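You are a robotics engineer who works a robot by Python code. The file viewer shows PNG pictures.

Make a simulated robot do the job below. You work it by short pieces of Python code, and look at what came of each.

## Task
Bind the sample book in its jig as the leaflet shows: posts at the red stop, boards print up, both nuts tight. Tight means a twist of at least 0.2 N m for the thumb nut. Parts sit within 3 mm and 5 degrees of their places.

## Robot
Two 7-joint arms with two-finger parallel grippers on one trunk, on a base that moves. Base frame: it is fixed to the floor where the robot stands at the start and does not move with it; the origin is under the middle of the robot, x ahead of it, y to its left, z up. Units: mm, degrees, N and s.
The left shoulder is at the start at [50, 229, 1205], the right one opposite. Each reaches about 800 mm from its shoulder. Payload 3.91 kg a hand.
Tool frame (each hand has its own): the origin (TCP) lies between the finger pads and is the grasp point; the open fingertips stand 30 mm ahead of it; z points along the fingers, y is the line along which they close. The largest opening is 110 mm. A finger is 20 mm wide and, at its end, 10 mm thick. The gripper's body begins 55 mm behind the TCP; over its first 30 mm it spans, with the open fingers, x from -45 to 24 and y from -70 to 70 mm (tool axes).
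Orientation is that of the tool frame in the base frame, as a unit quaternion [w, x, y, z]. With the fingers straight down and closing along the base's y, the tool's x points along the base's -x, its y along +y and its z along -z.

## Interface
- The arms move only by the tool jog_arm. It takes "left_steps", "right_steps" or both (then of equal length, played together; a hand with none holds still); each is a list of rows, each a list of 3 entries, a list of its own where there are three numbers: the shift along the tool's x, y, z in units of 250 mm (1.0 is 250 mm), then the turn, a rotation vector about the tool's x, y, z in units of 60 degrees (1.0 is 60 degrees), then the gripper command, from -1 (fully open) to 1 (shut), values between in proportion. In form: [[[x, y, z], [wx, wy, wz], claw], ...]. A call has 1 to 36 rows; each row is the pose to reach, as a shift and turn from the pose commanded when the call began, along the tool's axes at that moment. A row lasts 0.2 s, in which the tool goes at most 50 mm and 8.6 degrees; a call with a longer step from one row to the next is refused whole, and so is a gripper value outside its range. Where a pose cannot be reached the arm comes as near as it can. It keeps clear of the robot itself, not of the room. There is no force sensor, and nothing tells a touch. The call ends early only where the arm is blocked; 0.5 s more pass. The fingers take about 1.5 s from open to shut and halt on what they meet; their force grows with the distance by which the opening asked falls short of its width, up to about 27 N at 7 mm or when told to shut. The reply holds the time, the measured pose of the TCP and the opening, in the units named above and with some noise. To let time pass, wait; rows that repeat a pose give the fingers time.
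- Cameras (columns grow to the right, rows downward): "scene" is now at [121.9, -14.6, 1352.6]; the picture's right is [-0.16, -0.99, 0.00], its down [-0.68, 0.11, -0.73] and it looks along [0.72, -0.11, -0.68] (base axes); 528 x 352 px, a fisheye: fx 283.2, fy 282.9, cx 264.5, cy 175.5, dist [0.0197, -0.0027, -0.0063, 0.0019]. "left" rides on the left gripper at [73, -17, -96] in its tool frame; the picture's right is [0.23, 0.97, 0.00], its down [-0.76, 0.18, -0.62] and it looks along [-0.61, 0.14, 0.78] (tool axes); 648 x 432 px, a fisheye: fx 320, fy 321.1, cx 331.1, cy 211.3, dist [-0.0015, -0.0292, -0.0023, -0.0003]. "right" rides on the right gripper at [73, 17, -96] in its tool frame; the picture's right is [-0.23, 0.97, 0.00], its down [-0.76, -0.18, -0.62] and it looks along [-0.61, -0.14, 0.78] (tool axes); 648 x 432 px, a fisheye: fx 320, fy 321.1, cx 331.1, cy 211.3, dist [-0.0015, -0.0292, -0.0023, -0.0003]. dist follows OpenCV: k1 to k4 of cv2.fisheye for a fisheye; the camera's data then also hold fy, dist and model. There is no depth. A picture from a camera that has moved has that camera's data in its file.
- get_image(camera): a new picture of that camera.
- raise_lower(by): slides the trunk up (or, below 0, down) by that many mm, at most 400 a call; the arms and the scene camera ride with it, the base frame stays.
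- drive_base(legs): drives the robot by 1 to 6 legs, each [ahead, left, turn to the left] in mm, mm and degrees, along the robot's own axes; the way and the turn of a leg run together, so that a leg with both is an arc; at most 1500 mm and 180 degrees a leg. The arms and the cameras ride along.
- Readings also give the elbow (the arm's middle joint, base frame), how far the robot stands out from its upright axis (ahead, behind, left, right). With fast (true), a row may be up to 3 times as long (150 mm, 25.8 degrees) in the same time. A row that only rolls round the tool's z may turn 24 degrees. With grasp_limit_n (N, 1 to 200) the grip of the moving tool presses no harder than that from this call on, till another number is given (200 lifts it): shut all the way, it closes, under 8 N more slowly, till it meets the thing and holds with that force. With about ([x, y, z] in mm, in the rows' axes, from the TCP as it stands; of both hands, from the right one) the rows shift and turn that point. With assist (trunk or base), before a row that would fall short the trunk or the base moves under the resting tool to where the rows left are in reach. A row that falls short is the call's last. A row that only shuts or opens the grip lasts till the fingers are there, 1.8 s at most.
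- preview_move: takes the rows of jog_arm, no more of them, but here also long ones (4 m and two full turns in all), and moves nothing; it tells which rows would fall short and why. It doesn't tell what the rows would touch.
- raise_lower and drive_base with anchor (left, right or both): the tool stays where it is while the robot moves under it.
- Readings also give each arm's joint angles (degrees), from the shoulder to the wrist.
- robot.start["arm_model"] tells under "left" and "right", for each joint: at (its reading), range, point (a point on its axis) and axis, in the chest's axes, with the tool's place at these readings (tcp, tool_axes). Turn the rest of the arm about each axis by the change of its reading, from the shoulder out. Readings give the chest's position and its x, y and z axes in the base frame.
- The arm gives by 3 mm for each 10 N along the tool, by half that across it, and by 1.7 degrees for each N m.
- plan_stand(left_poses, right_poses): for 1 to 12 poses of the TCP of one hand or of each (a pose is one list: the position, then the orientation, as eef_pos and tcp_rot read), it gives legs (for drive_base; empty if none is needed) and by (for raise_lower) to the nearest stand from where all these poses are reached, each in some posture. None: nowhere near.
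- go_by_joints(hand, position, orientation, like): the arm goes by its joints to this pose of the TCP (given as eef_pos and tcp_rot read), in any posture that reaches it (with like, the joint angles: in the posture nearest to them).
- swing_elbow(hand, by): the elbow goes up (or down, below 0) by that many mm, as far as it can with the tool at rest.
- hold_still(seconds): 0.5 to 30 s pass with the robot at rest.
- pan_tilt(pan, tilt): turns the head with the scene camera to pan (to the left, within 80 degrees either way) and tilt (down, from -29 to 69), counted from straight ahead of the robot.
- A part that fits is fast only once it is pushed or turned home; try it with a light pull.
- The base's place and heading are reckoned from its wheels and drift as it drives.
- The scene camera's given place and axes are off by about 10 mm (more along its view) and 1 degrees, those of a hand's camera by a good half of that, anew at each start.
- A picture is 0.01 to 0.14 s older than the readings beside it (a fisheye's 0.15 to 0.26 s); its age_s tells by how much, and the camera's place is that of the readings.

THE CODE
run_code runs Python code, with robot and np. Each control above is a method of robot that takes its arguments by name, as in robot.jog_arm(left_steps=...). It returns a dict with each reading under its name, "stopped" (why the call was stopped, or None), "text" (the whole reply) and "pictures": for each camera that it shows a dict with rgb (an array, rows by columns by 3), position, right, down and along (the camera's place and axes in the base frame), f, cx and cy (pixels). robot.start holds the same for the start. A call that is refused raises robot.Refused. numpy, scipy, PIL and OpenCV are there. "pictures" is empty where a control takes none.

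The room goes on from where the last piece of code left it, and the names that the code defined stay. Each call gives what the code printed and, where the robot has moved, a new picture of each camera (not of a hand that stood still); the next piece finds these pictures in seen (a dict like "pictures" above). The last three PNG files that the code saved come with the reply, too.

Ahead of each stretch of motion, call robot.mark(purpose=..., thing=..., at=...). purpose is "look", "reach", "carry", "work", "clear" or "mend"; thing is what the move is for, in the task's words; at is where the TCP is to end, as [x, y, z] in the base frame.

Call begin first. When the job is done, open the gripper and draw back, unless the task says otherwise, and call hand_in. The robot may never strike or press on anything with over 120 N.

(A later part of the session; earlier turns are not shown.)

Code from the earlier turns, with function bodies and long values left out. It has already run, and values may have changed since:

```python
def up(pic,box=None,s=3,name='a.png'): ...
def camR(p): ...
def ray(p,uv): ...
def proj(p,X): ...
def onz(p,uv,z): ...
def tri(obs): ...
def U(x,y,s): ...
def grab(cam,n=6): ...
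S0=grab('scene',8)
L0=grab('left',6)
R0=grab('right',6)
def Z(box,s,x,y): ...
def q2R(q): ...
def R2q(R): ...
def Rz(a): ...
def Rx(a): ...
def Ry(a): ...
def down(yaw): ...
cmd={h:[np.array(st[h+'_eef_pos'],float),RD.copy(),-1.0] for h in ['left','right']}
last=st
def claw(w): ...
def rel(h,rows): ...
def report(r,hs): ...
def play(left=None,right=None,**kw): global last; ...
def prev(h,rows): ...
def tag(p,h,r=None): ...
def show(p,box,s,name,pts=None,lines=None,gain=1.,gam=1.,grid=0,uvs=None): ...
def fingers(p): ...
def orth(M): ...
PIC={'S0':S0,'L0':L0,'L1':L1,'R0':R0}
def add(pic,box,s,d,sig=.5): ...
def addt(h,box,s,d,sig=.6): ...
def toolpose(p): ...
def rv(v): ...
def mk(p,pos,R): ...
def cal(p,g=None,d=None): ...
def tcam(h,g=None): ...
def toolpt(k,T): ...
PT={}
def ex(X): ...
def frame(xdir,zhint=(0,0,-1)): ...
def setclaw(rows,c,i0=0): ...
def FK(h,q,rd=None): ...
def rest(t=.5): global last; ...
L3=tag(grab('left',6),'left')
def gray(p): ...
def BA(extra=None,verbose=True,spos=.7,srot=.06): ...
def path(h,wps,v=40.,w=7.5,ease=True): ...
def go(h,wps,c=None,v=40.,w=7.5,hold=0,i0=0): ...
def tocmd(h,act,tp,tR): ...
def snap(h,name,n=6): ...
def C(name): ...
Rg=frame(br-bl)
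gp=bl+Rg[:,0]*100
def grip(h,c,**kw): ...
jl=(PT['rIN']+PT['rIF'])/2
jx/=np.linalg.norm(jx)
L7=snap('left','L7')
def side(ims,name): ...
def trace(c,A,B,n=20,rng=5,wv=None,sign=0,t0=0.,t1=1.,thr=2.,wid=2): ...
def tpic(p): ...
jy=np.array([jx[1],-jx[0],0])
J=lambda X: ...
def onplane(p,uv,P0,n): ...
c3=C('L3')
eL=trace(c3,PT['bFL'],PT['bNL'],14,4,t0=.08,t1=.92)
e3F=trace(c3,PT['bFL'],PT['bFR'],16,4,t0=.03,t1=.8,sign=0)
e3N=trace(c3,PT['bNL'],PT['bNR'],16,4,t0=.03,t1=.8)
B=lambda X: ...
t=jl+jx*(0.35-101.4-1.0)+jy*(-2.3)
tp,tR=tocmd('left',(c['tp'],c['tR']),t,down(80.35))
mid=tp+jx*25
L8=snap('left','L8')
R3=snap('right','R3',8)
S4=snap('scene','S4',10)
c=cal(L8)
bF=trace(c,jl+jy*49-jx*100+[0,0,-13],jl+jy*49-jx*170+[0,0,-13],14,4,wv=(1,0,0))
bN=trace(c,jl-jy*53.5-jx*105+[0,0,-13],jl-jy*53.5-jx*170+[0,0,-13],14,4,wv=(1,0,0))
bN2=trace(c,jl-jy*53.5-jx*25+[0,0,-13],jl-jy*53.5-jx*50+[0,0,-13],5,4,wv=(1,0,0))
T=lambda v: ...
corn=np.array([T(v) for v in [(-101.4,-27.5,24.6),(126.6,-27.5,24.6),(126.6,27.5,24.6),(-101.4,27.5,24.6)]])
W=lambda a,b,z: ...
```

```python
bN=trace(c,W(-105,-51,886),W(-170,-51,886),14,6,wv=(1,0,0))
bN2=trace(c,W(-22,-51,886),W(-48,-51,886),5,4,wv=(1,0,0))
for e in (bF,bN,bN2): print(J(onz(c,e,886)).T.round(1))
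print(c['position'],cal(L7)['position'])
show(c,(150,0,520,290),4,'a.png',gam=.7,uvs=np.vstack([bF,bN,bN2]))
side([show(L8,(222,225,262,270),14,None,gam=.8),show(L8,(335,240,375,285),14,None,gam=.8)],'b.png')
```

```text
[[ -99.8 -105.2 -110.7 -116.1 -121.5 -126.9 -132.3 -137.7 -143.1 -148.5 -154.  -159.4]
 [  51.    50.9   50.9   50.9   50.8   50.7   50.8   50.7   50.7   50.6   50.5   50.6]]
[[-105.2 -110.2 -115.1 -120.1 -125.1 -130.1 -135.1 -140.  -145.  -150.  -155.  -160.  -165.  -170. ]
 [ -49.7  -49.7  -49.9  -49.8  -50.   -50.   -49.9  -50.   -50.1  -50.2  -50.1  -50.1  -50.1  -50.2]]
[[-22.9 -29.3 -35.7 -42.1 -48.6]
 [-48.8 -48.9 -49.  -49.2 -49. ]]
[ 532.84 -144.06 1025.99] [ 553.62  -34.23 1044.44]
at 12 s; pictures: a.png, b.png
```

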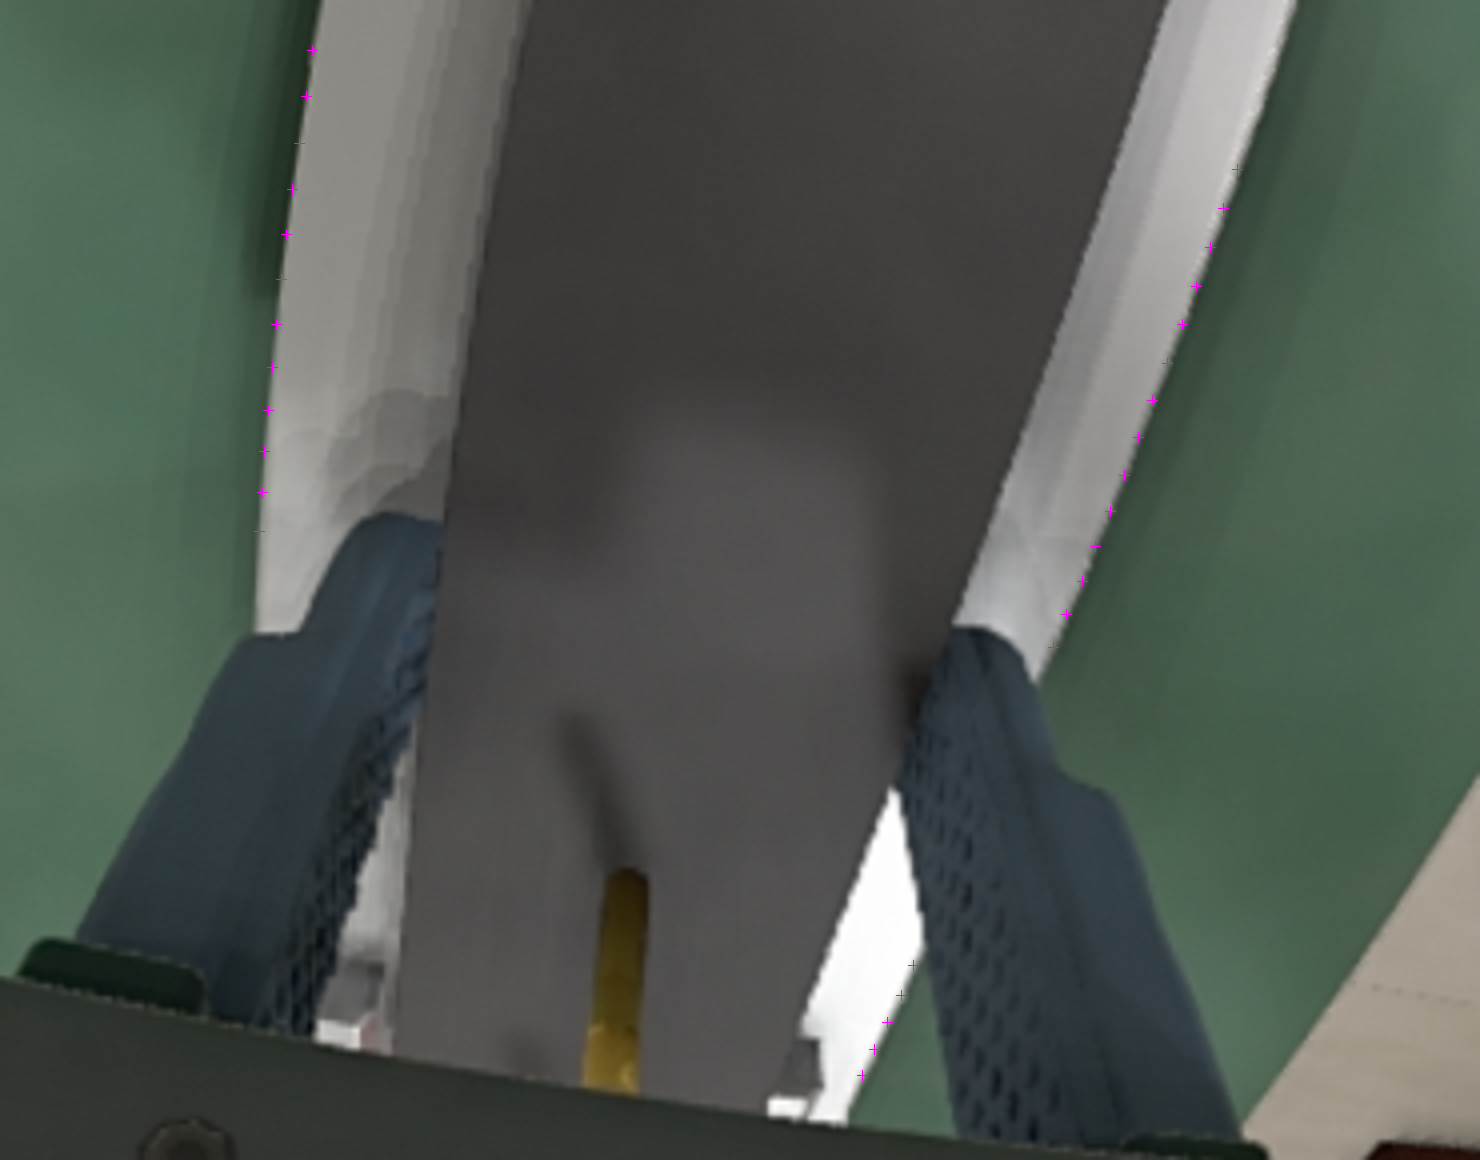

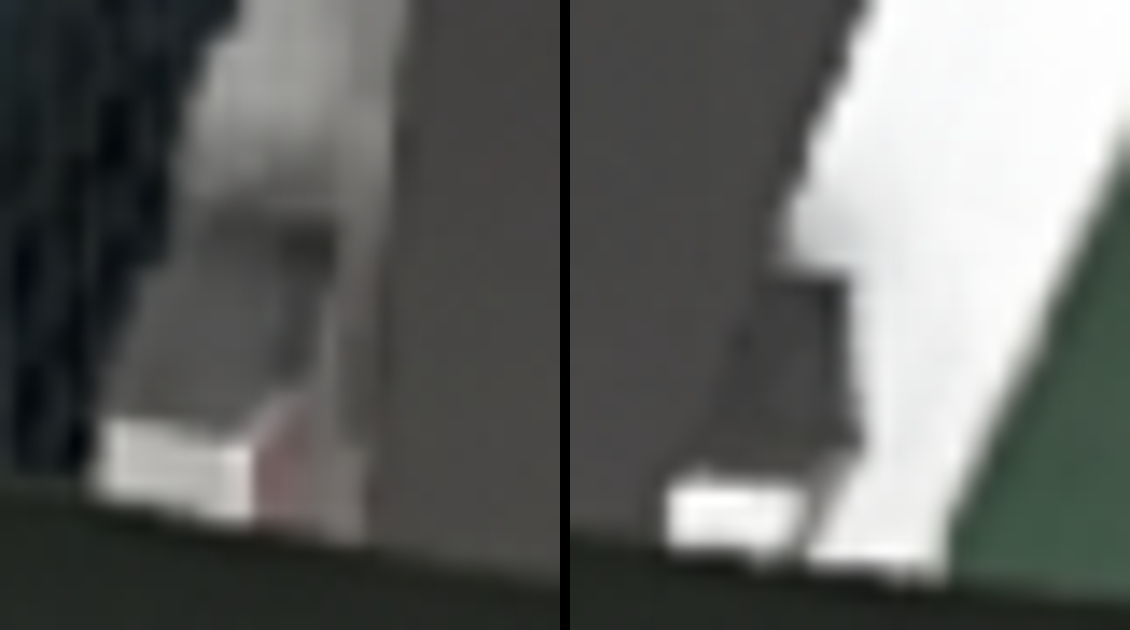

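```python
def nudge(h,d,yaw=0,v=10,dR=None,**kw):
    R=(dR if dR is not None else Rz(yaw))@cmd[h][1]
    return play(**{h:go(h,[(cmd[h][0]+np.array(d,float),R)],v=v)},**kw)
r=nudge('left',jy*2.65-jx*2.0+[0,0,-2.5],-.35)
def jigcheck(nm):
    p=snap('left',nm); c=cal(p)
    bF=trace(c,W(-100,50.5,886),W(-165,50.5,886),14,6,wv=(1,0,0)); bN=trace(c,W(-108,-51,886),W(-165,-51,886),14,6,wv=(1,0,0))
    f=J(onz(c,bF,886)); n=J(onz(c,bN,886)); pf=np.polyfit(f[:,0]+130,f[:,1],1); pn=np.polyfit(n[:,0]+130,n[:,1],1)
    T=lambda v:c['tp']+c['tR']@np.array(v,float)
    a,b=J(T((-101.4,-.25,24.6))),J(T((124,.35,24.6)))
    print('jig mid',(pf[1]+pn[1])/2,'w',pf[1]-pn[1],'slope',np.degrees((pf[0]+pn[0])/2),'board',a,b,'slope',np.degrees((a[1]-b[1])/225),'mid',np.interp(-130,[b[0],a[0]],[b[1],a[1]]),'z',T((0,0,24.6))[2])
    return c
c=jigcheck('L9'); R4=snap('right','R4',8); S5=snap('scene','S5',10)
def endcheck(Sx,Rx_,zb):
  for nm,pp in [('scene',Sx),('right',Rx_)]:
    cc=cal(pp)
    for lab,cam,a,z,wv in [('board L',cc,-2,zb,(1,0,0)),('board R',cc,-227,zb,(1,1,1))]:
        e=trace(cam,W(a,-24,z),W(a,20,z),8,1.6,wv=wv,wid=1)
        if len(e): print(nm,lab,J(onz(cam,e,z))[:,0].round(1))
endcheck(S5,R4,903)
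show(R4,(385,140,585,245),7.5,'b.png',gam=.7)
show(S5,(195,160,345,230),10,'c.png',gam=.7)
```

```text
left pos [535.  -75.5 926.7] err [-0.42 -1.2  -1.4 ] rot err [-0.1  -0.11  0.23] w 54.2 q [82.2, -9.5, -95.5, 45.2, -92.5, 81.3, -44.4]
t 12.9 stopped None chest [-0.8, -1.0, 1205.0] base [-2.2, -2.3, -0.0]
jig mid -0.20507559407373321 w 100.6602166600968 slope 0.19020702047208787 board [-2.64  0.64] [-228.03   -1.13] slope 0.45104400924688276 mid -0.3570323154885201 z 902.1002077024742
scene board L [-0.7 -0.9 -0.9 -0.5 -0.4 -0.9 -0.8 -0.7]
scene board R [-230.3 -230.1 -230.  -230.5 -230.4 -230.3 -230.6 -229.9]
right board L [-3.2 -3.3 -3.8 -3.8 -3.5 -3.5  1.9]
right board R [-227.9 -227.6 -227.8 -227.9 -227.9 -228.3 -227.7]
at 13 s; pictures: scene, left, b.png, c.png
```

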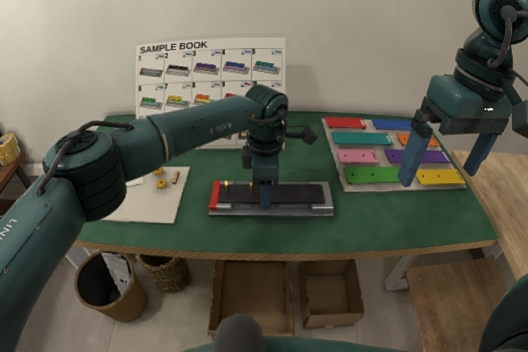

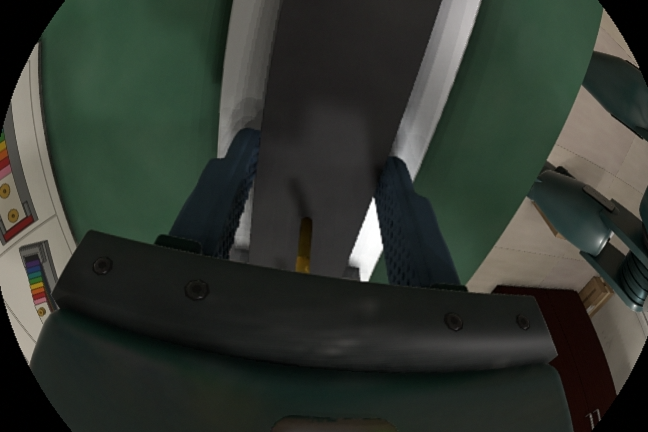

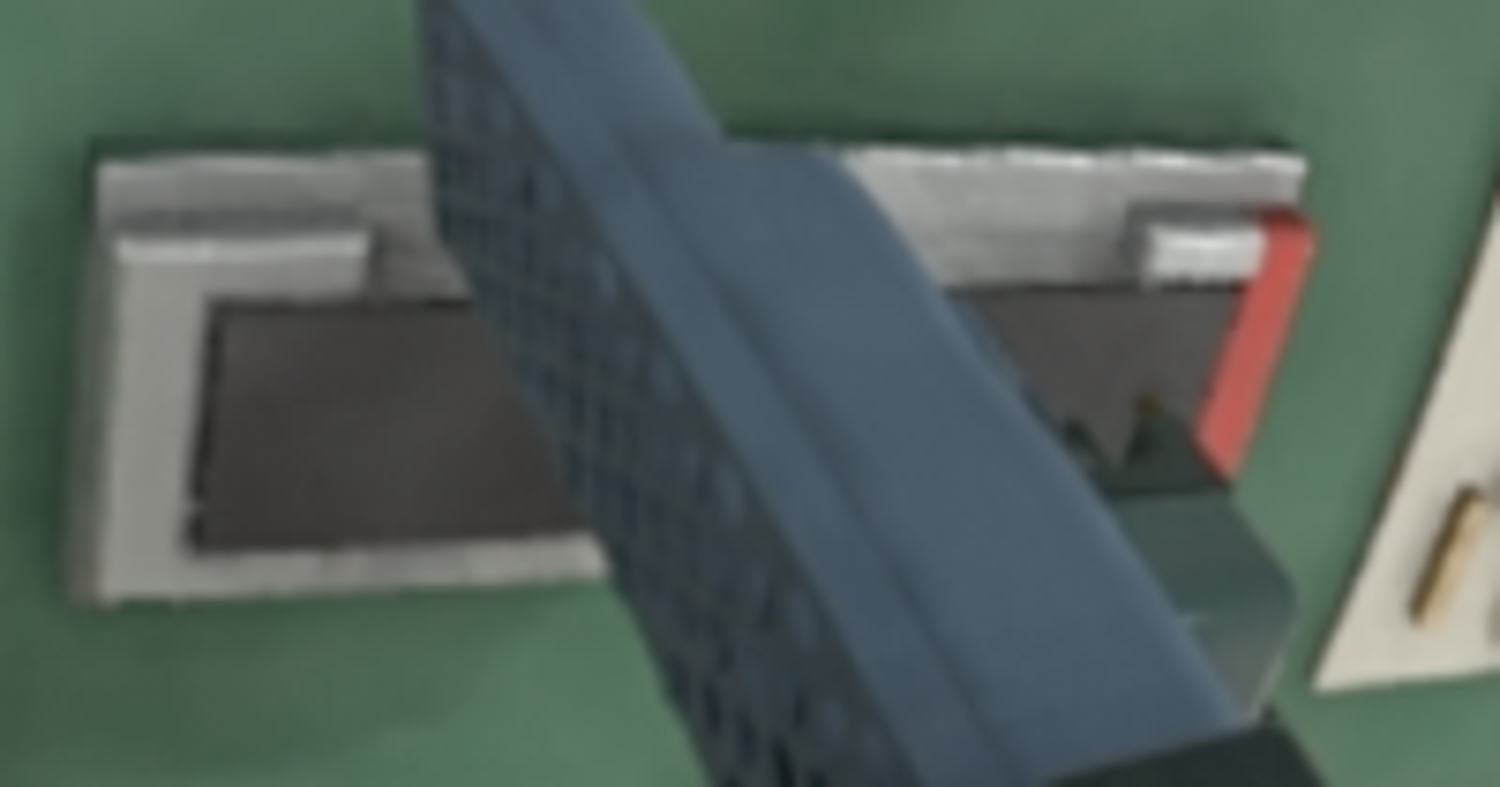

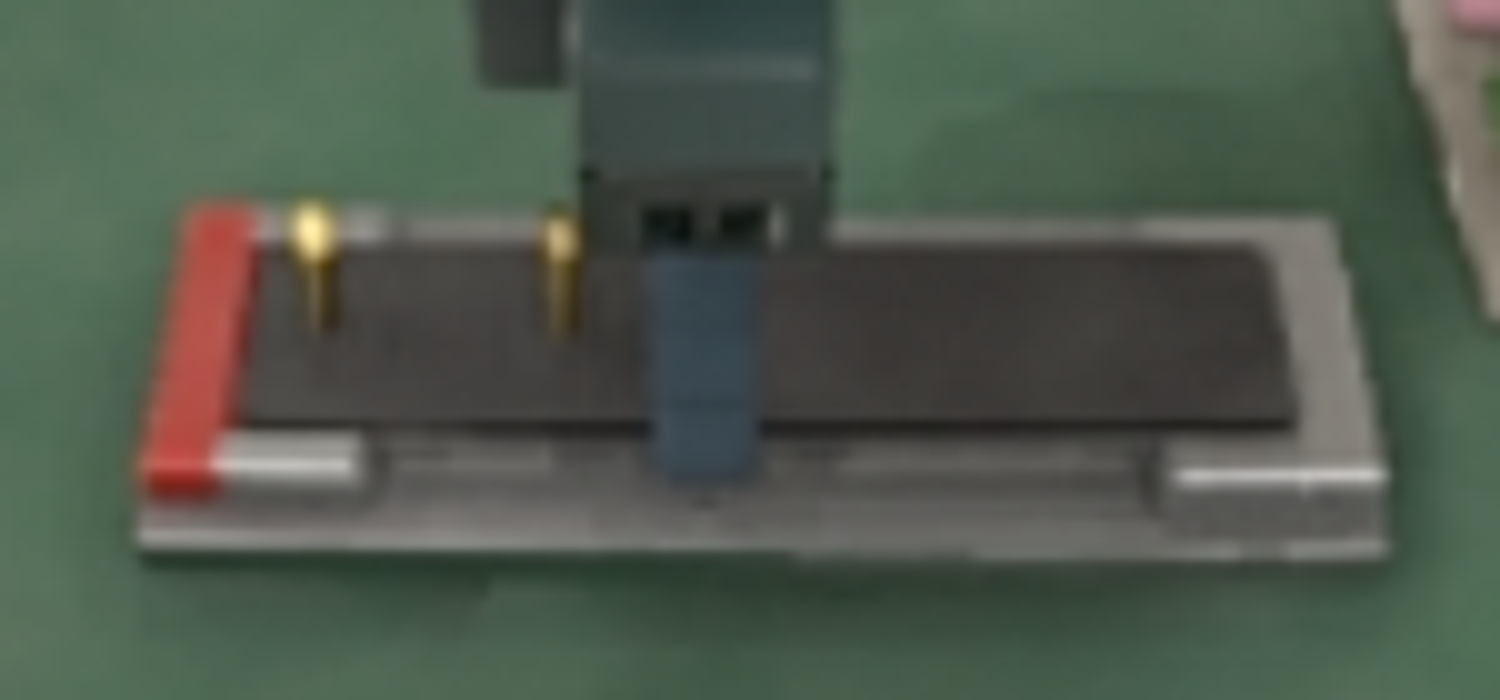

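```python
r=nudge('left',jx*.3+[0,0,-8.5],.1,v=6)
c=jigcheck('L10'); R5=snap('right','R5',8); S6=snap('scene','S6',10)
def inhand(p):
    t=tpic(p)
    eF=np.vstack([trace(t,(65,-27.5,25),(15,-27.5,25),12,4),trace(t,(-25,-27.5,25),(-45,-27.5,25),5,3)])
    eN=np.vstack([trace(t,(65,27.5,25),(15,27.5,25),12,4),trace(t,(-25,27.5,25),(-45,27.5,25),5,3)])
    print(onz(t,eF,24.6)[:,1].round(1),'\n',onz(t,eN,24.6)[:,1].round(1))
inhand(PIC['L9']); inhand(PIC['L10'])
show(c,(150,0,520,290),4,'a.png',gam=.7)
show(R5,(385,140,585,245),7.5,'b.png',gam=.7)
show(S6,(195,160,345,230),10,'c.png',gam=.7)
```

```text
left pos [533.5 -76.5 924.6] err [-1.96 -2.5   5.  ] rot err [ 0.13 -0.21  0.06] w 54.2 q [81.9, -9.8, -95.8, 44.8, -92.8, 81.0, -44.5]
t 13.8 stopped None chest [-0.3, 0.0, 1204.8] base [-2.2, -2.3, -0.0]
jig mid -2.315836965937354 w 101.83217237682317 slope 0.496943168046765 board [-3.77 -0.51] [-229.17   -2.44] slope 0.49343388545089867 mid -1.5907357836137361 z 900.0005526126561
[-28.4 -28.4 -28.4 -28.4 -27.6 -27.6 -28.7 -28.7 -27.5 -27.6 -27.7 -27.7 -27.6 -27.7 -27.5 -27.7] 
 [27.8 27.7 27.7 27.7 27.6 27.6 27.7 27.6 27.5 27.6 27.6 27.3 27.2 27.2 27.2 27.1]
[-28.4 -28.4 -28.4 -28.4 -27.6 -27.6 -27.7 -27.6 -27.5 -27.6 -27.7 -27.7 -27.5 -27.7 -27.5 -27.7] 
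 [27.7 27.6 27.6 27.6 27.6 27.6 27.6 27.6 27.6 27.7 27.6 27.5 27.3 27.3 27.2 27.2 27.3]
at 14 s; pictures: scene, a.png, b.png, c.png
```

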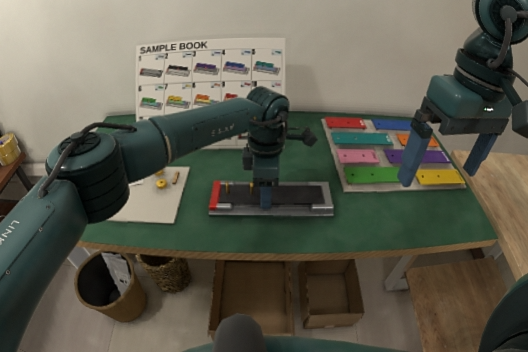

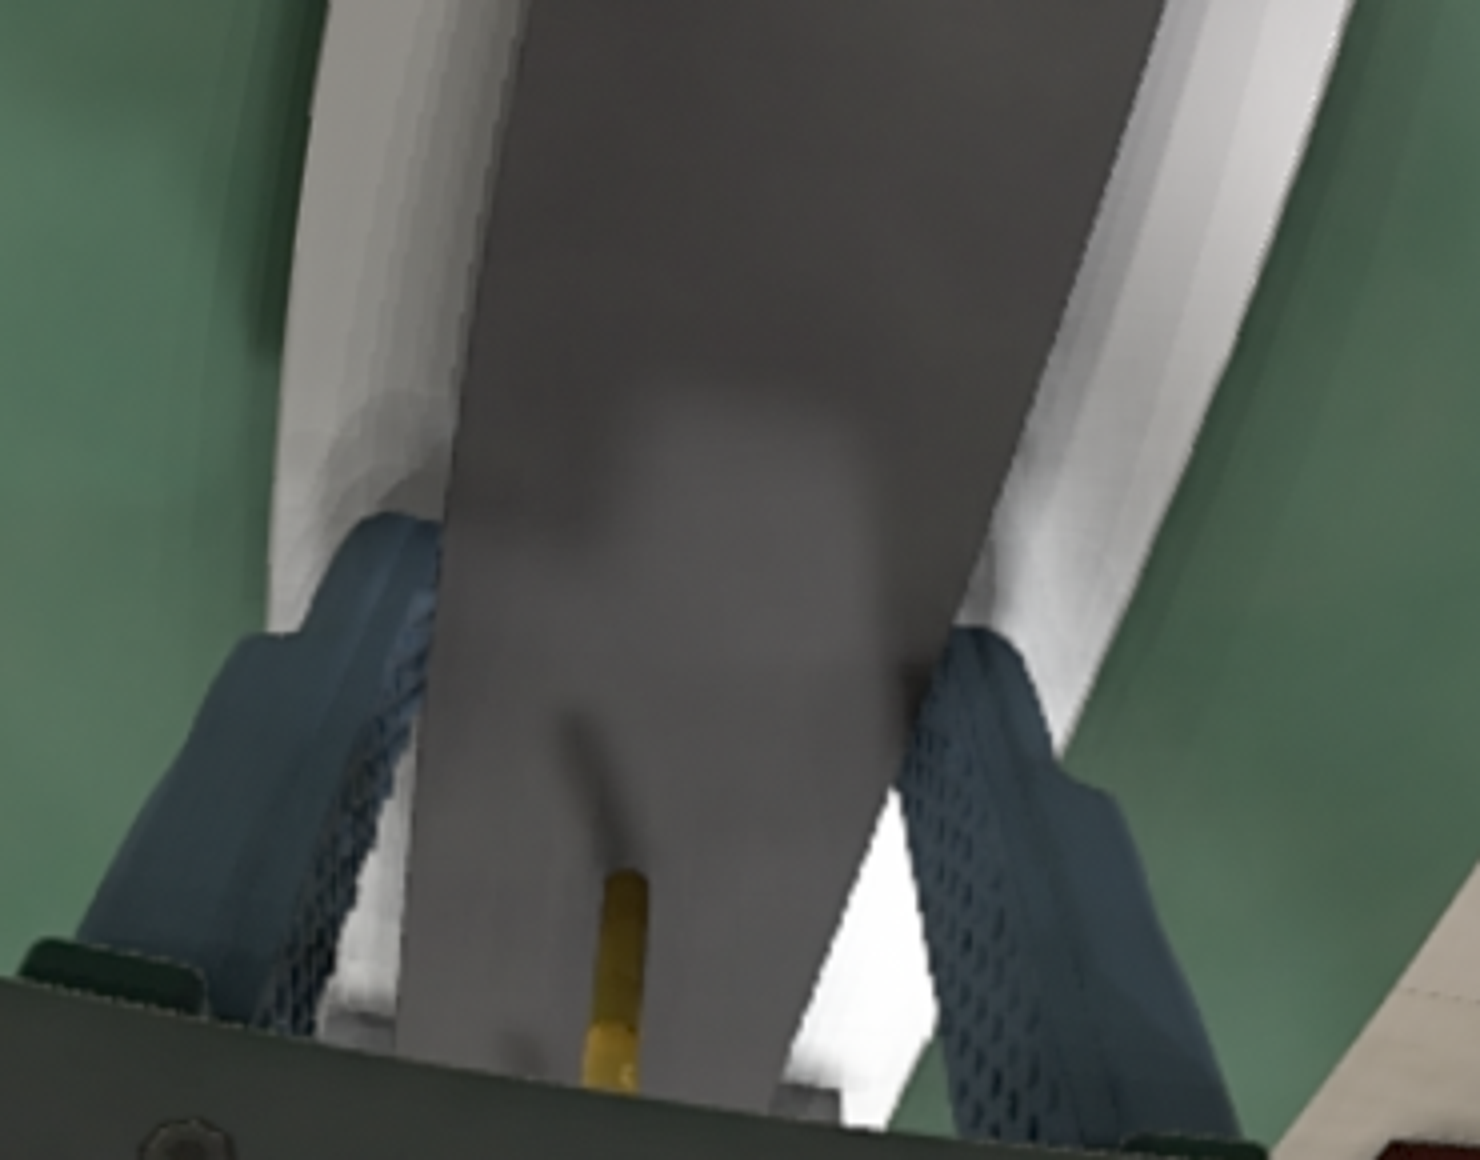

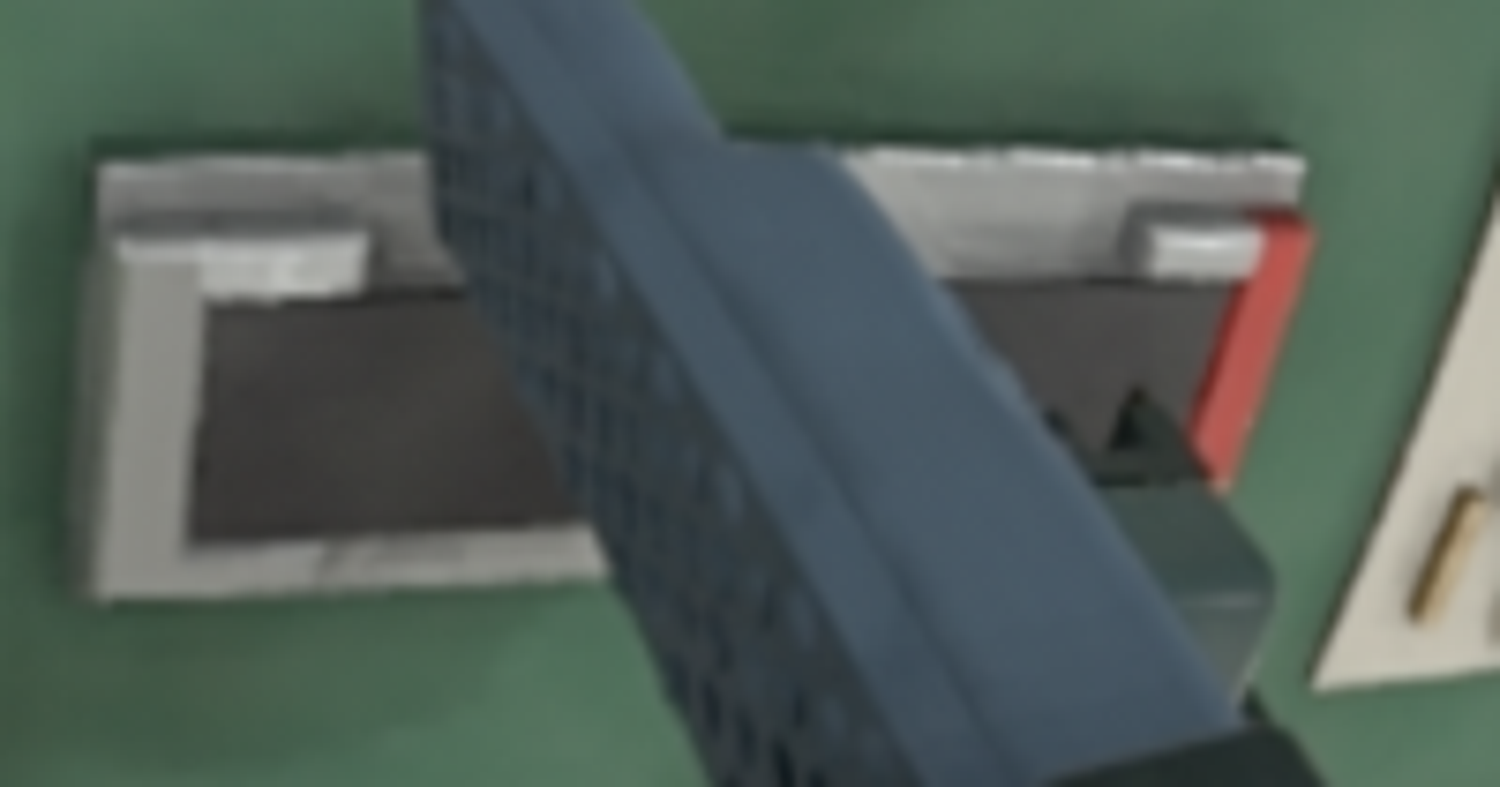

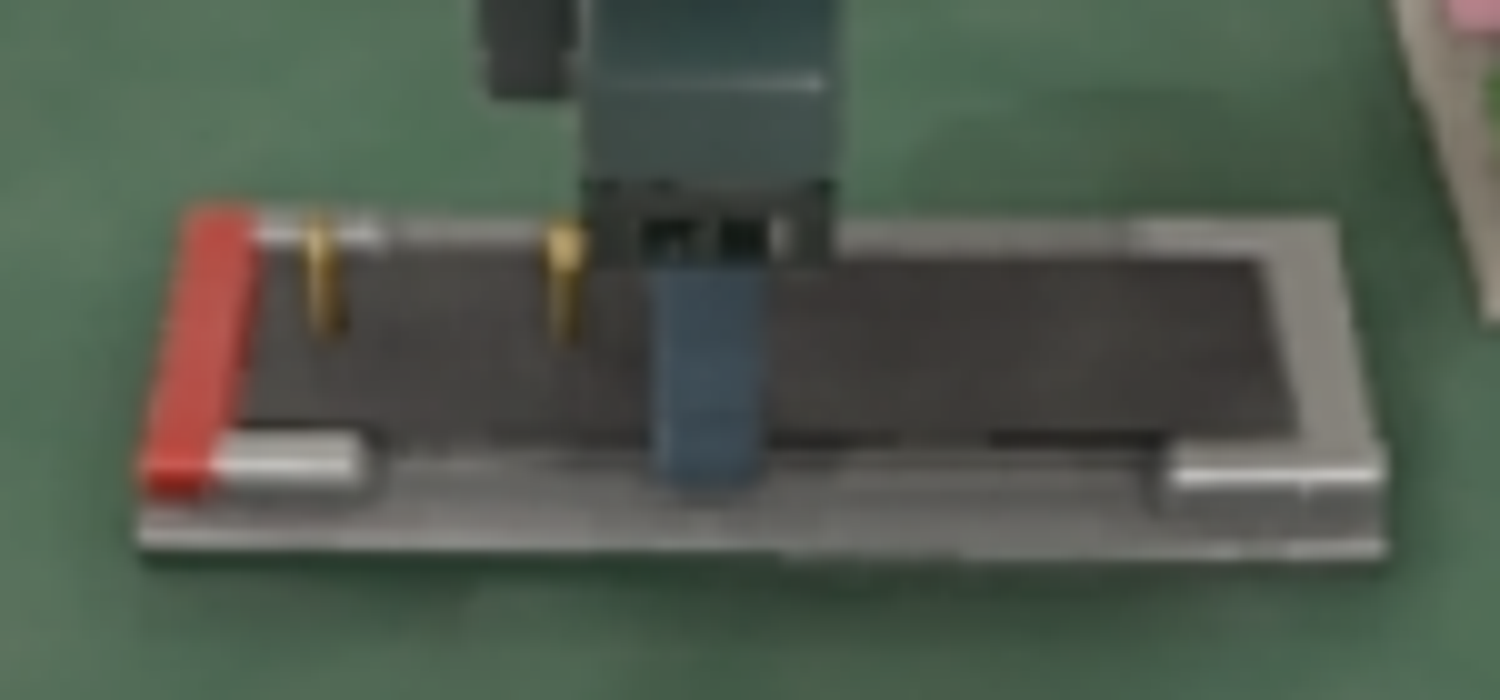

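```python
robot.mark(purpose='clear',thing='back board with the posts',at=[540,-50,985])
p=cmd['left'][0]+[0,0,5]; R=cmd['left'][1]
r=play(left=[(p,R,1.0),(p,R,claw(80)),(p,R,claw(80))])
r=play(left=go('left',[(p+[0,0,35],R,25),(p+jx*12+[0,0,55],R,25)]))
L11=snap('left','L11'); R6=snap('right','R6',8); S7=snap('scene','S7',10)
show(L11,(150,0,520,290),4,'a.png',gam=.7)
show(R6,(385,140,585,245),7.5,'b.png',gam=.7)
show(S7,(195,160,345,230),10,'c.png',gam=.7)
```

```text
left pos [534.9 -75.  925. ] err [-0.56 -1.    0.4 ] rot err [ 0.15 -0.05 -0.03] w 80.1 q [81.9, -9.9, -95.7, 44.3, -92.5, 81.2, -44.9]
t 14.9 stopped None chest [0.9, 0.6, 1205.4] base [-2.2, -2.3, -0.0]
left pos [537.6 -62.4 979. ] err [ 0.18 -0.24 -0.6 ] rot err [ 0.06 -0.12  0.13] w 80.1 q [87.3, -5.9, -93.2, 50.7, -90.2, 85.9, -43.0]
t 16.1 stopped None chest [0.9, 0.5, 1205.4] base [-2.2, -2.3, -0.0]
at 16 s; pictures: scene, left, a.png, b.png, c.png
```

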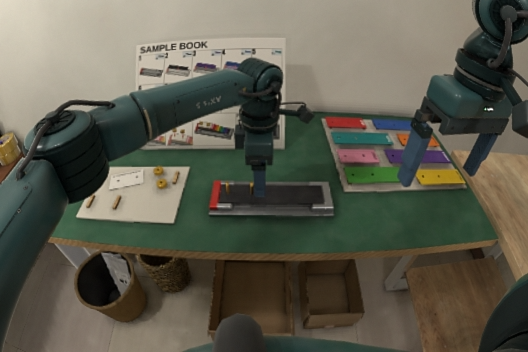

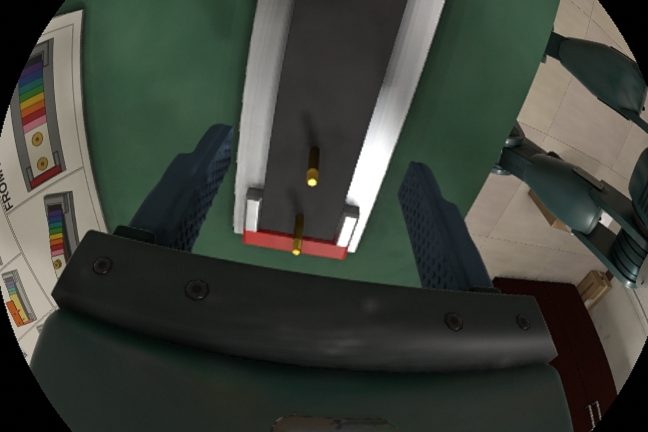

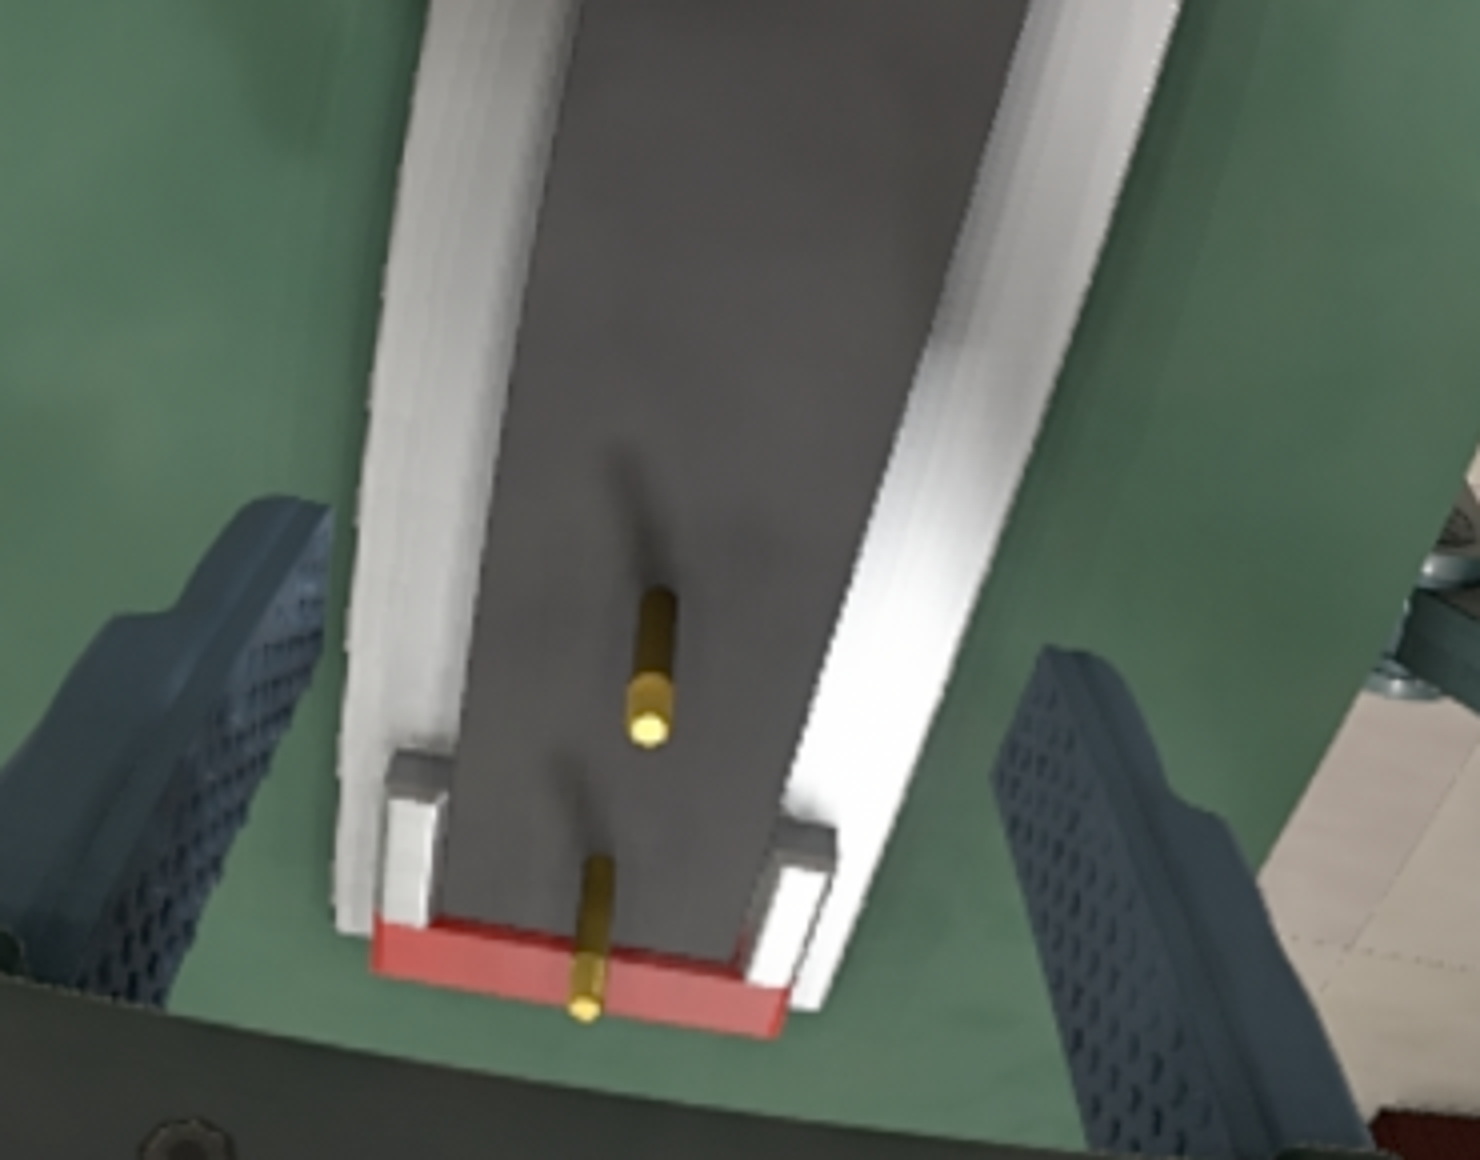

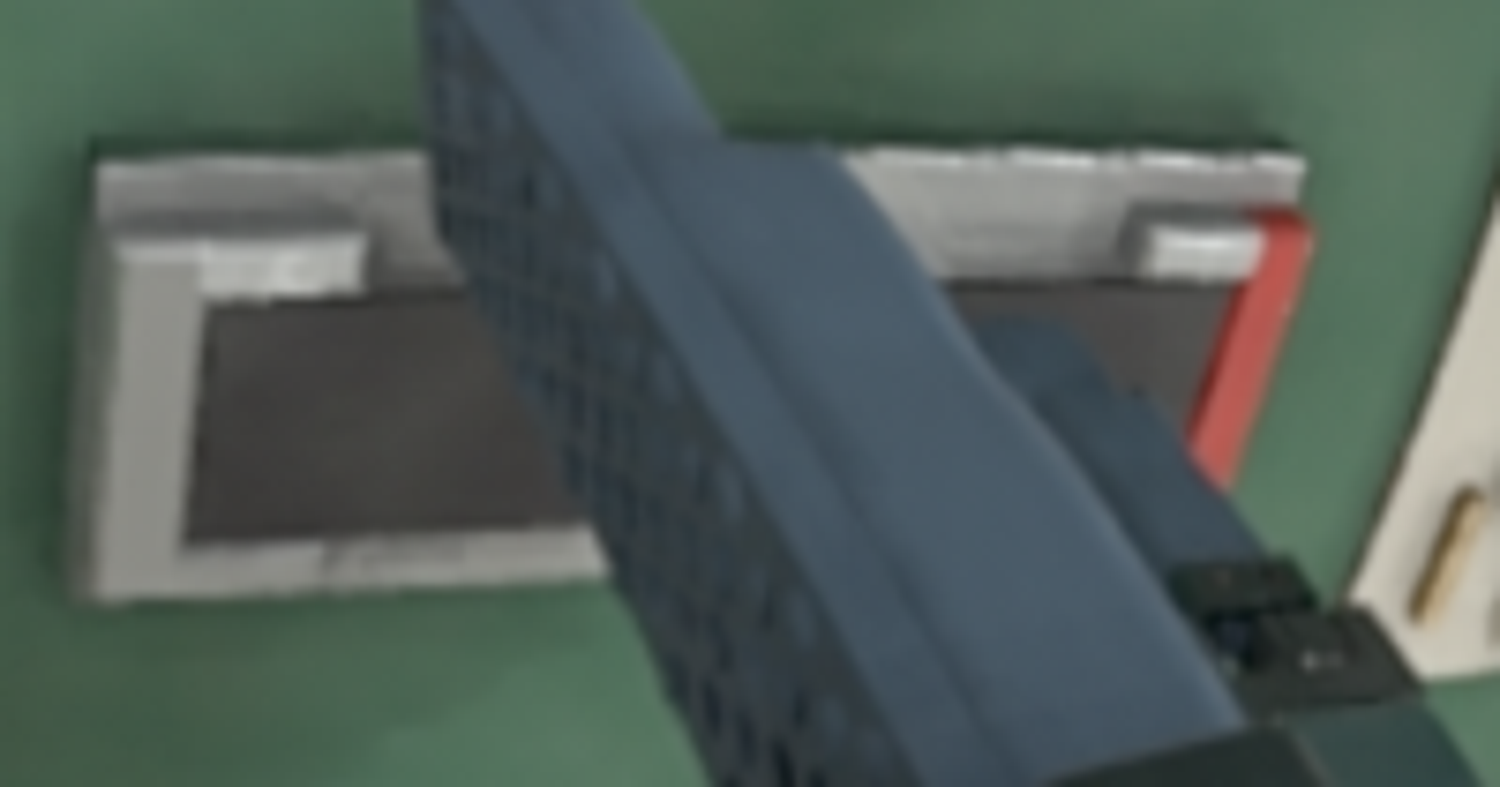

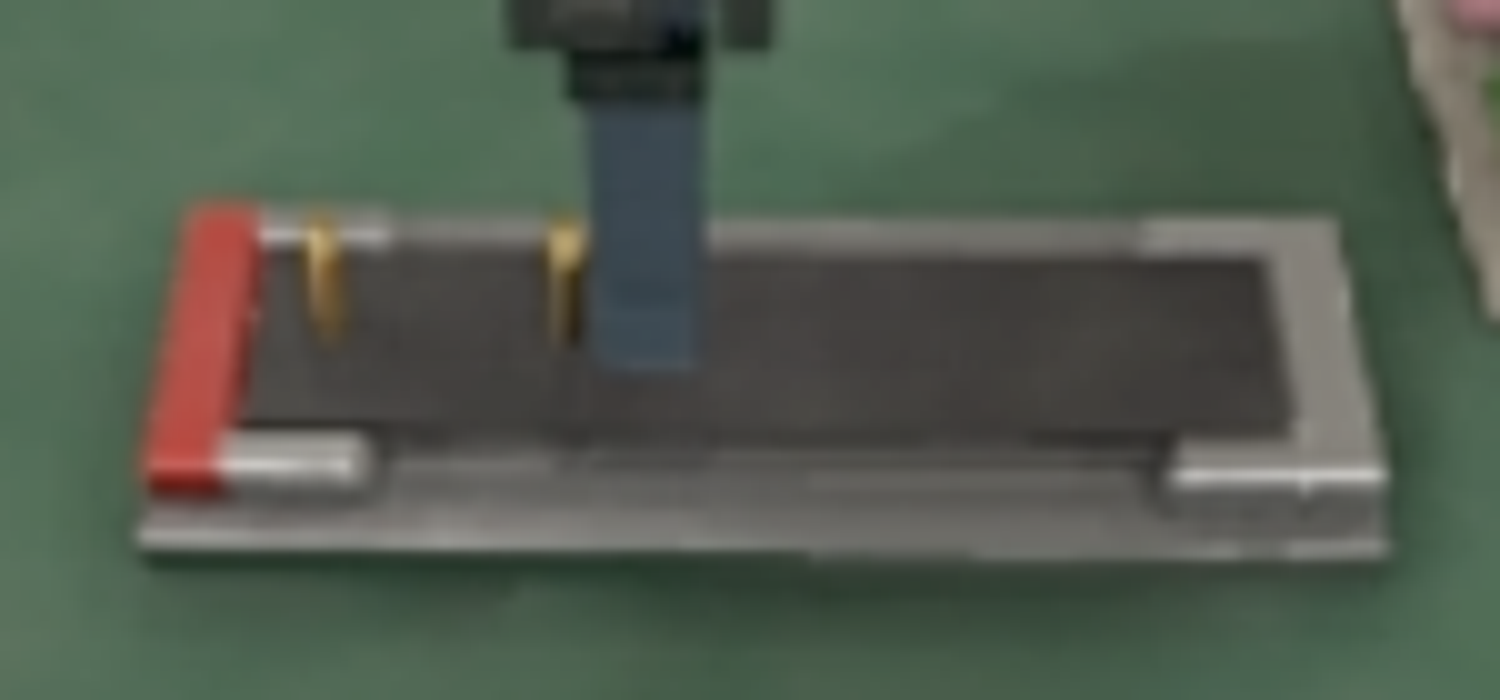

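```python
s0=C('S0'); r0=C('R0'); l0=C('L0')
b=(310,105)
for n,xy in dict(red1=(203,155),red2=(342,157),redFL=(135,105),redNR=(508,205),blue1=(628,168),blue2=(750,170),blueFL=(555,122),teal1=(262,293),teal2=(415,293),tealNR=(750,352),orange1=(852,306),orangeNR=(1168,368),purpleNR=(1275,520),yellow2=(1158,638),yellowNR=(1398,708),pinkNR=(627,517)).items(): print(n,onz(s0,Z(b,9,*xy),891)[0])
print('box1 top NL',tri([(s0,U(624,995,3)),(r0,U(1168,113,2.5)),(l0,U(924,103,2.5))]))
print('box2 top NL',tri([(s0,U(918,945,3)),(r0,U(878,152,2.5)),(l0,U(629,42,2.5))]))
print('box2 top NR',tri([(s0,U(1090,935,3)),(r0,U(690,170,2.5)),(l0,U(435,22,2.5))]))
print('box2 floor',onz(s0,[U(912,982,3),U(1065,975,3)],0))
print('shelf',[onz(s0,[U(1218,810,3),U(1270,1050,3),U(1478,772,3)],z) for z in (200,400)], [onz(r0,[U(492,0,2.5),U(530,255,2.5)],z) for z in (200,400)])
print('table edge',onz(s0,[U(400,748,3),U(800,760,3),U(1200,748,3),U(1492,717,3)],875))
print('leg foot',onz(s0,[U(1158,868,3),U(1220,866,3)],0))
print('knee',onz(s0,[U(720,940,3)],600),onz(s0,[U(720,940,3)],1100))
print(last['text'])
show(PIC['L11'],(480,0,648,330),4,'a.png',gam=.6); show(PIC['L1'],(440,0,648,100),6,'b.png',gam=.6); show(S7,(100,230,528,352),3.5,'c.png',gam=.6)
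```

```text
red1 [ 806.22 -327.99  891.  ]
red2 [ 800.   -378.11  891.  ]
redFL [ 840.73 -314.88  891.  ]
redNR [ 765.13 -427.18  891.  ]
blue1 [ 783.94 -485.91  891.  ]
blue2 [ 779.16 -536.33  891.  ]
blueFL [ 815.82 -471.54  891.  ]
teal1 [ 725.04 -318.6   891.  ]
teal2 [ 719.07 -370.58  891.  ]
tealNR [ 675.3  -475.96  891.  ]
orange1 [ 695.63 -530.51  891.  ]
orangeNR [ 649.66 -644.28  891.  ]
purpleNR [ 569.63 -633.28  891.  ]
yellow2 [ 526.41 -546.54  891.  ]
yellowNR [ 483.07 -620.68  891.  ]
pinkNR [ 603.71 -391.22  891.  ]
box1 top NL (array([459.61, 166.23, 195.77]), [array([0.7, 0.1]), array([ 0.3, -0.7]), array([0.2, 0.9])])
box2 top NL (array([ 458.98, -228.39,  200.34]), [array([-1.2,  3.2]), array([ 3. , -0.2]), array([-6. ,  2.6])])
box2 top NR (array([ 430.39, -486.67,  188.35]), [array([0.2, 0.2]), array([0.2, 2.2]), array([ 0.9, -1.7])])
box2 floor [[ 473.15 -253.25    0.  ]
 [ 425.77 -500.04    0.  ]]
shelf [array([[  568.54,  -766.  ,   200.  ],
       [  176.29,  -685.12,   200.  ],
       [  469.33, -1353.99,   200.  ]]), array([[  490.09,  -633.36,   400.  ],
       [  166.11,  -566.56,   400.  ],
       [  408.14, -1119.  ,   400.  ]])] [array([[  97.59, -668.27,  200.  ],
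       [ 468.41, -742.44,  200.  ]]), array([[ 125.59, -588.3 ,  400.  ],
       [ 425.95, -648.37,  400.  ]])]
table edge [[ 440.4   216.56  875.  ]
 [ 400.02  -54.72  875.  ]
 [ 352.54 -327.26  875.  ]
 [ 302.37 -614.75  875.  ]]
leg foot [[ 568.68 -730.85    0.  ]
 [ 537.9  -851.22    0.  ]]
knee [[383.34  18.24 600.  ]] [[ 206.08    3.39 1100.  ]]
time: 16.1
left_eef_pos: [537.6, -62.4, 979.0]
left_tcp_rot: [0.0, -0.645, 0.764, -0.002]
left_width: 80.1
left_joint angles: [87.3, -5.9, -93.2, 50.7, -90.2, 85.9, -43.0]
left_elbow: [356.7, 178.3, 1190.8]
right_eef_pos: [318.9, -268.2, 1157.8]
right_tcp_rot: [0.0, 0.0, 1.0, 0.001]
right_width: 110.0
right_joint angles: [-10.4, 126.3, 28.3, 127.5, -52.8, 79.5, -133.5]
right_elbow: [101.2, -476.4, 1387.4]
left joints allow a turn about the tool's z of: [120.0, -210.0]
trunk travel left (down, up): [-425.0, 78.0]
robot x, y, heading: [-2.2, -2.3, -0.0]
stands out: [596.0, 295.0, 295.0, 547.0]
chest position: [0.9, 0.5, 1205.4]
chest axes: [[1.0, 0.0, 0.0], [0.0, 1.0, 0.0001], [0.0, -0.0001, 1.0]]
head pan, tilt: [-8.9, 43.2]
at 16 s; pictures: a.png, b.png, c.png
```

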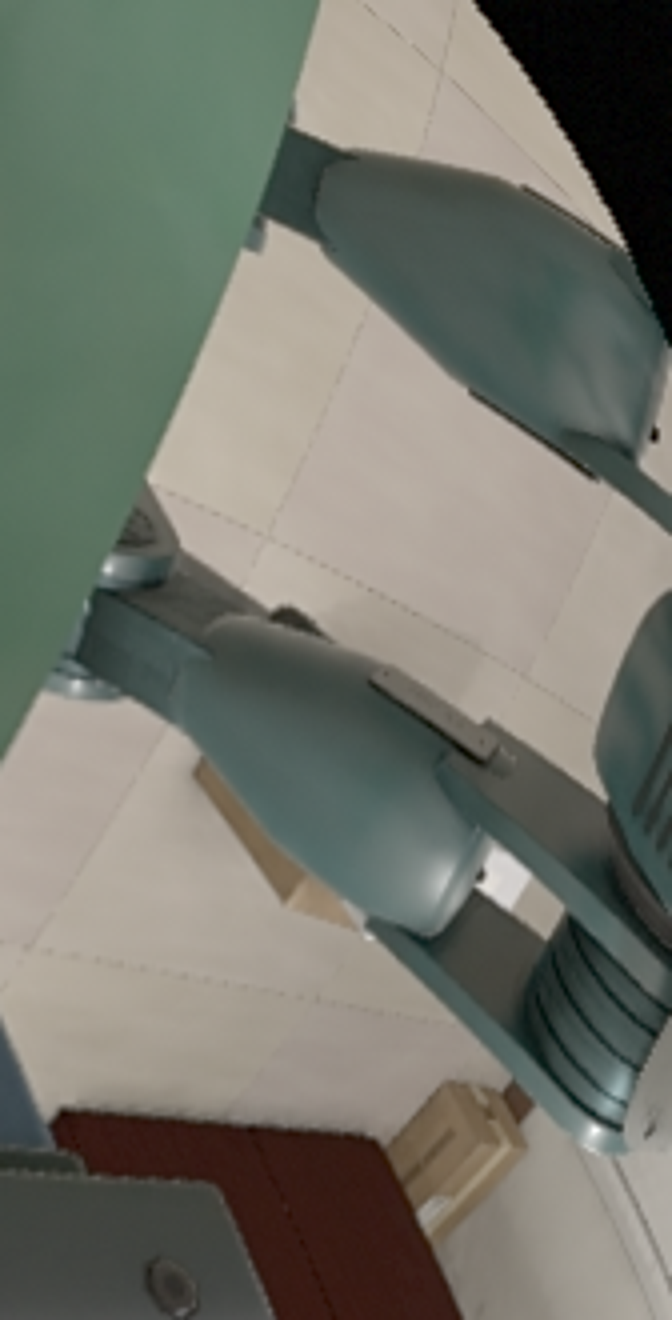

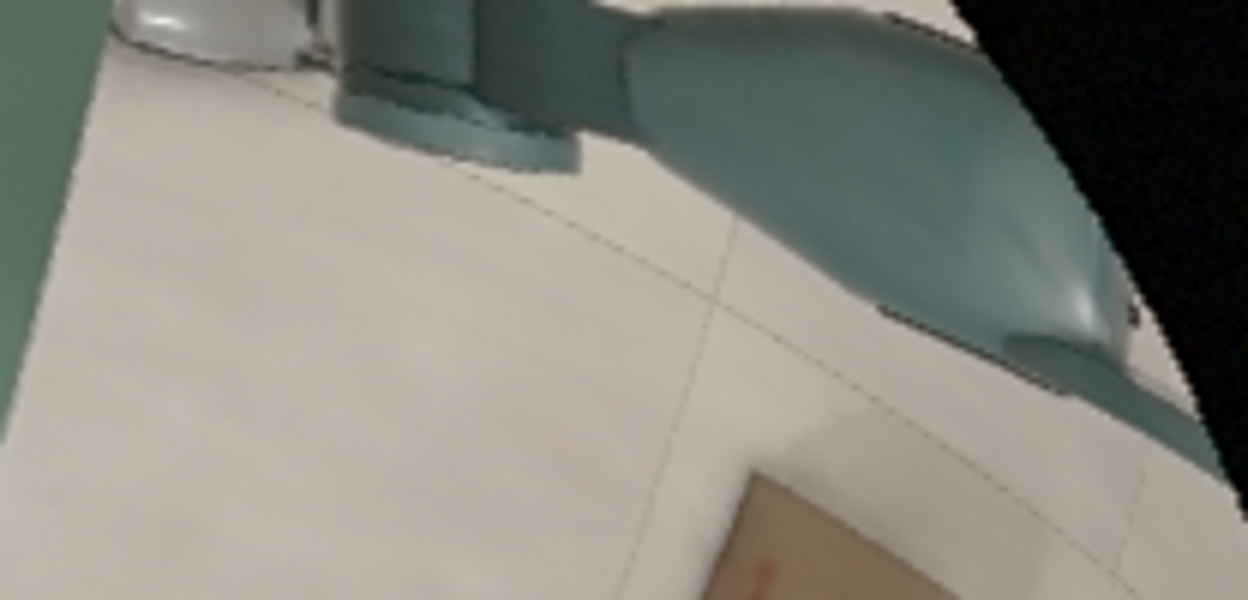

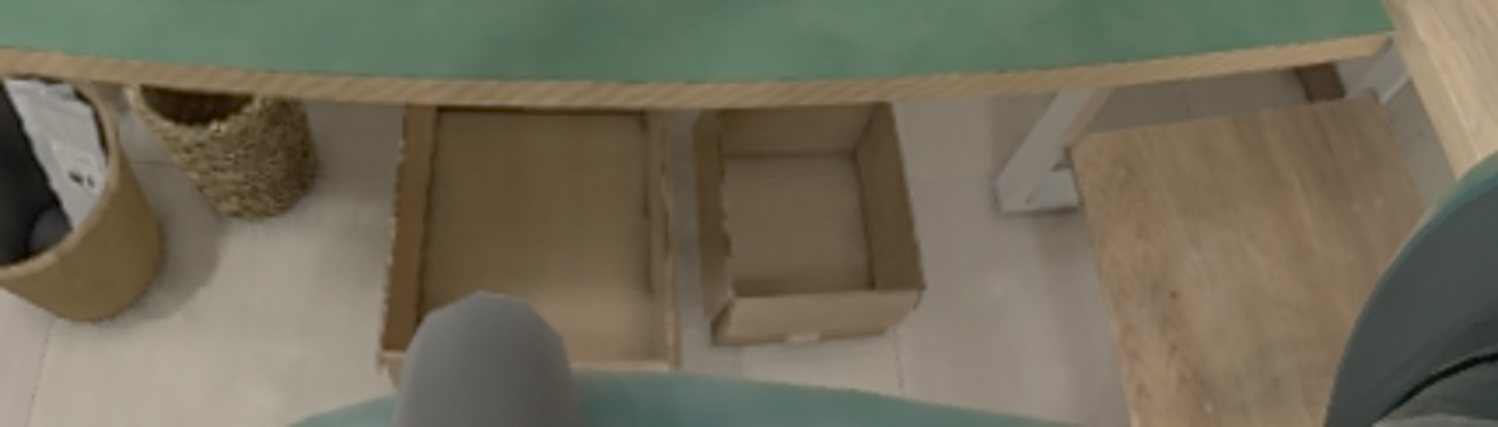

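```python
side([show(PIC['L1'],(440,0,648,130),3.6,None,gam=.6,grid=20),show(PIC['L6'],(470,0,648,180),3.6,None,gam=.6,grid=20)],'a.png')
side([show(PIC['L7'],(500,0,648,260),4,None,gam=.6,grid=20),show(PIC['L11'],(480,0,648,300),4,None,gam=.6,grid=20)],'b.png')
show(L0,(430,0,648,300),4,'c.png',gam=.6,grid=20)
Rr=down(-98.4)
def pose(p,R): return list(map(float,p))+list(map(float,R2q(R)))
GP={'purple':(621,-483.6),'blue':(780.5,-523),'teal':(720.7,-356),'green':(566,-335),'yellow':(528.5,-531),'orange':(690.5,-567),'red':(801.6,-365),'pink':(640,-343)}
poses=[pose([*v,916],Rr) for v in GP.values()]+[pose([543,-30,930],down(-99.8)),pose([543,-30,975],down(-99.8))]
r=robot.plan_stand(right_poses=poses); print(r['text'])
r=robot.plan_stand(right_poses=poses,left_poses=[pose([650,265,912],down(97)),pose([660,178,915],down(80)),pose([545,-15,950],down(80))]); print(r['text'])
```

```text
legs: [[75.0, -300.0, 0.0], [0.0, 0.0, 60.0]]
by: -100.0
legs: None
by: None
at 16 s; pictures: scene, a.png, b.png, c.png
```

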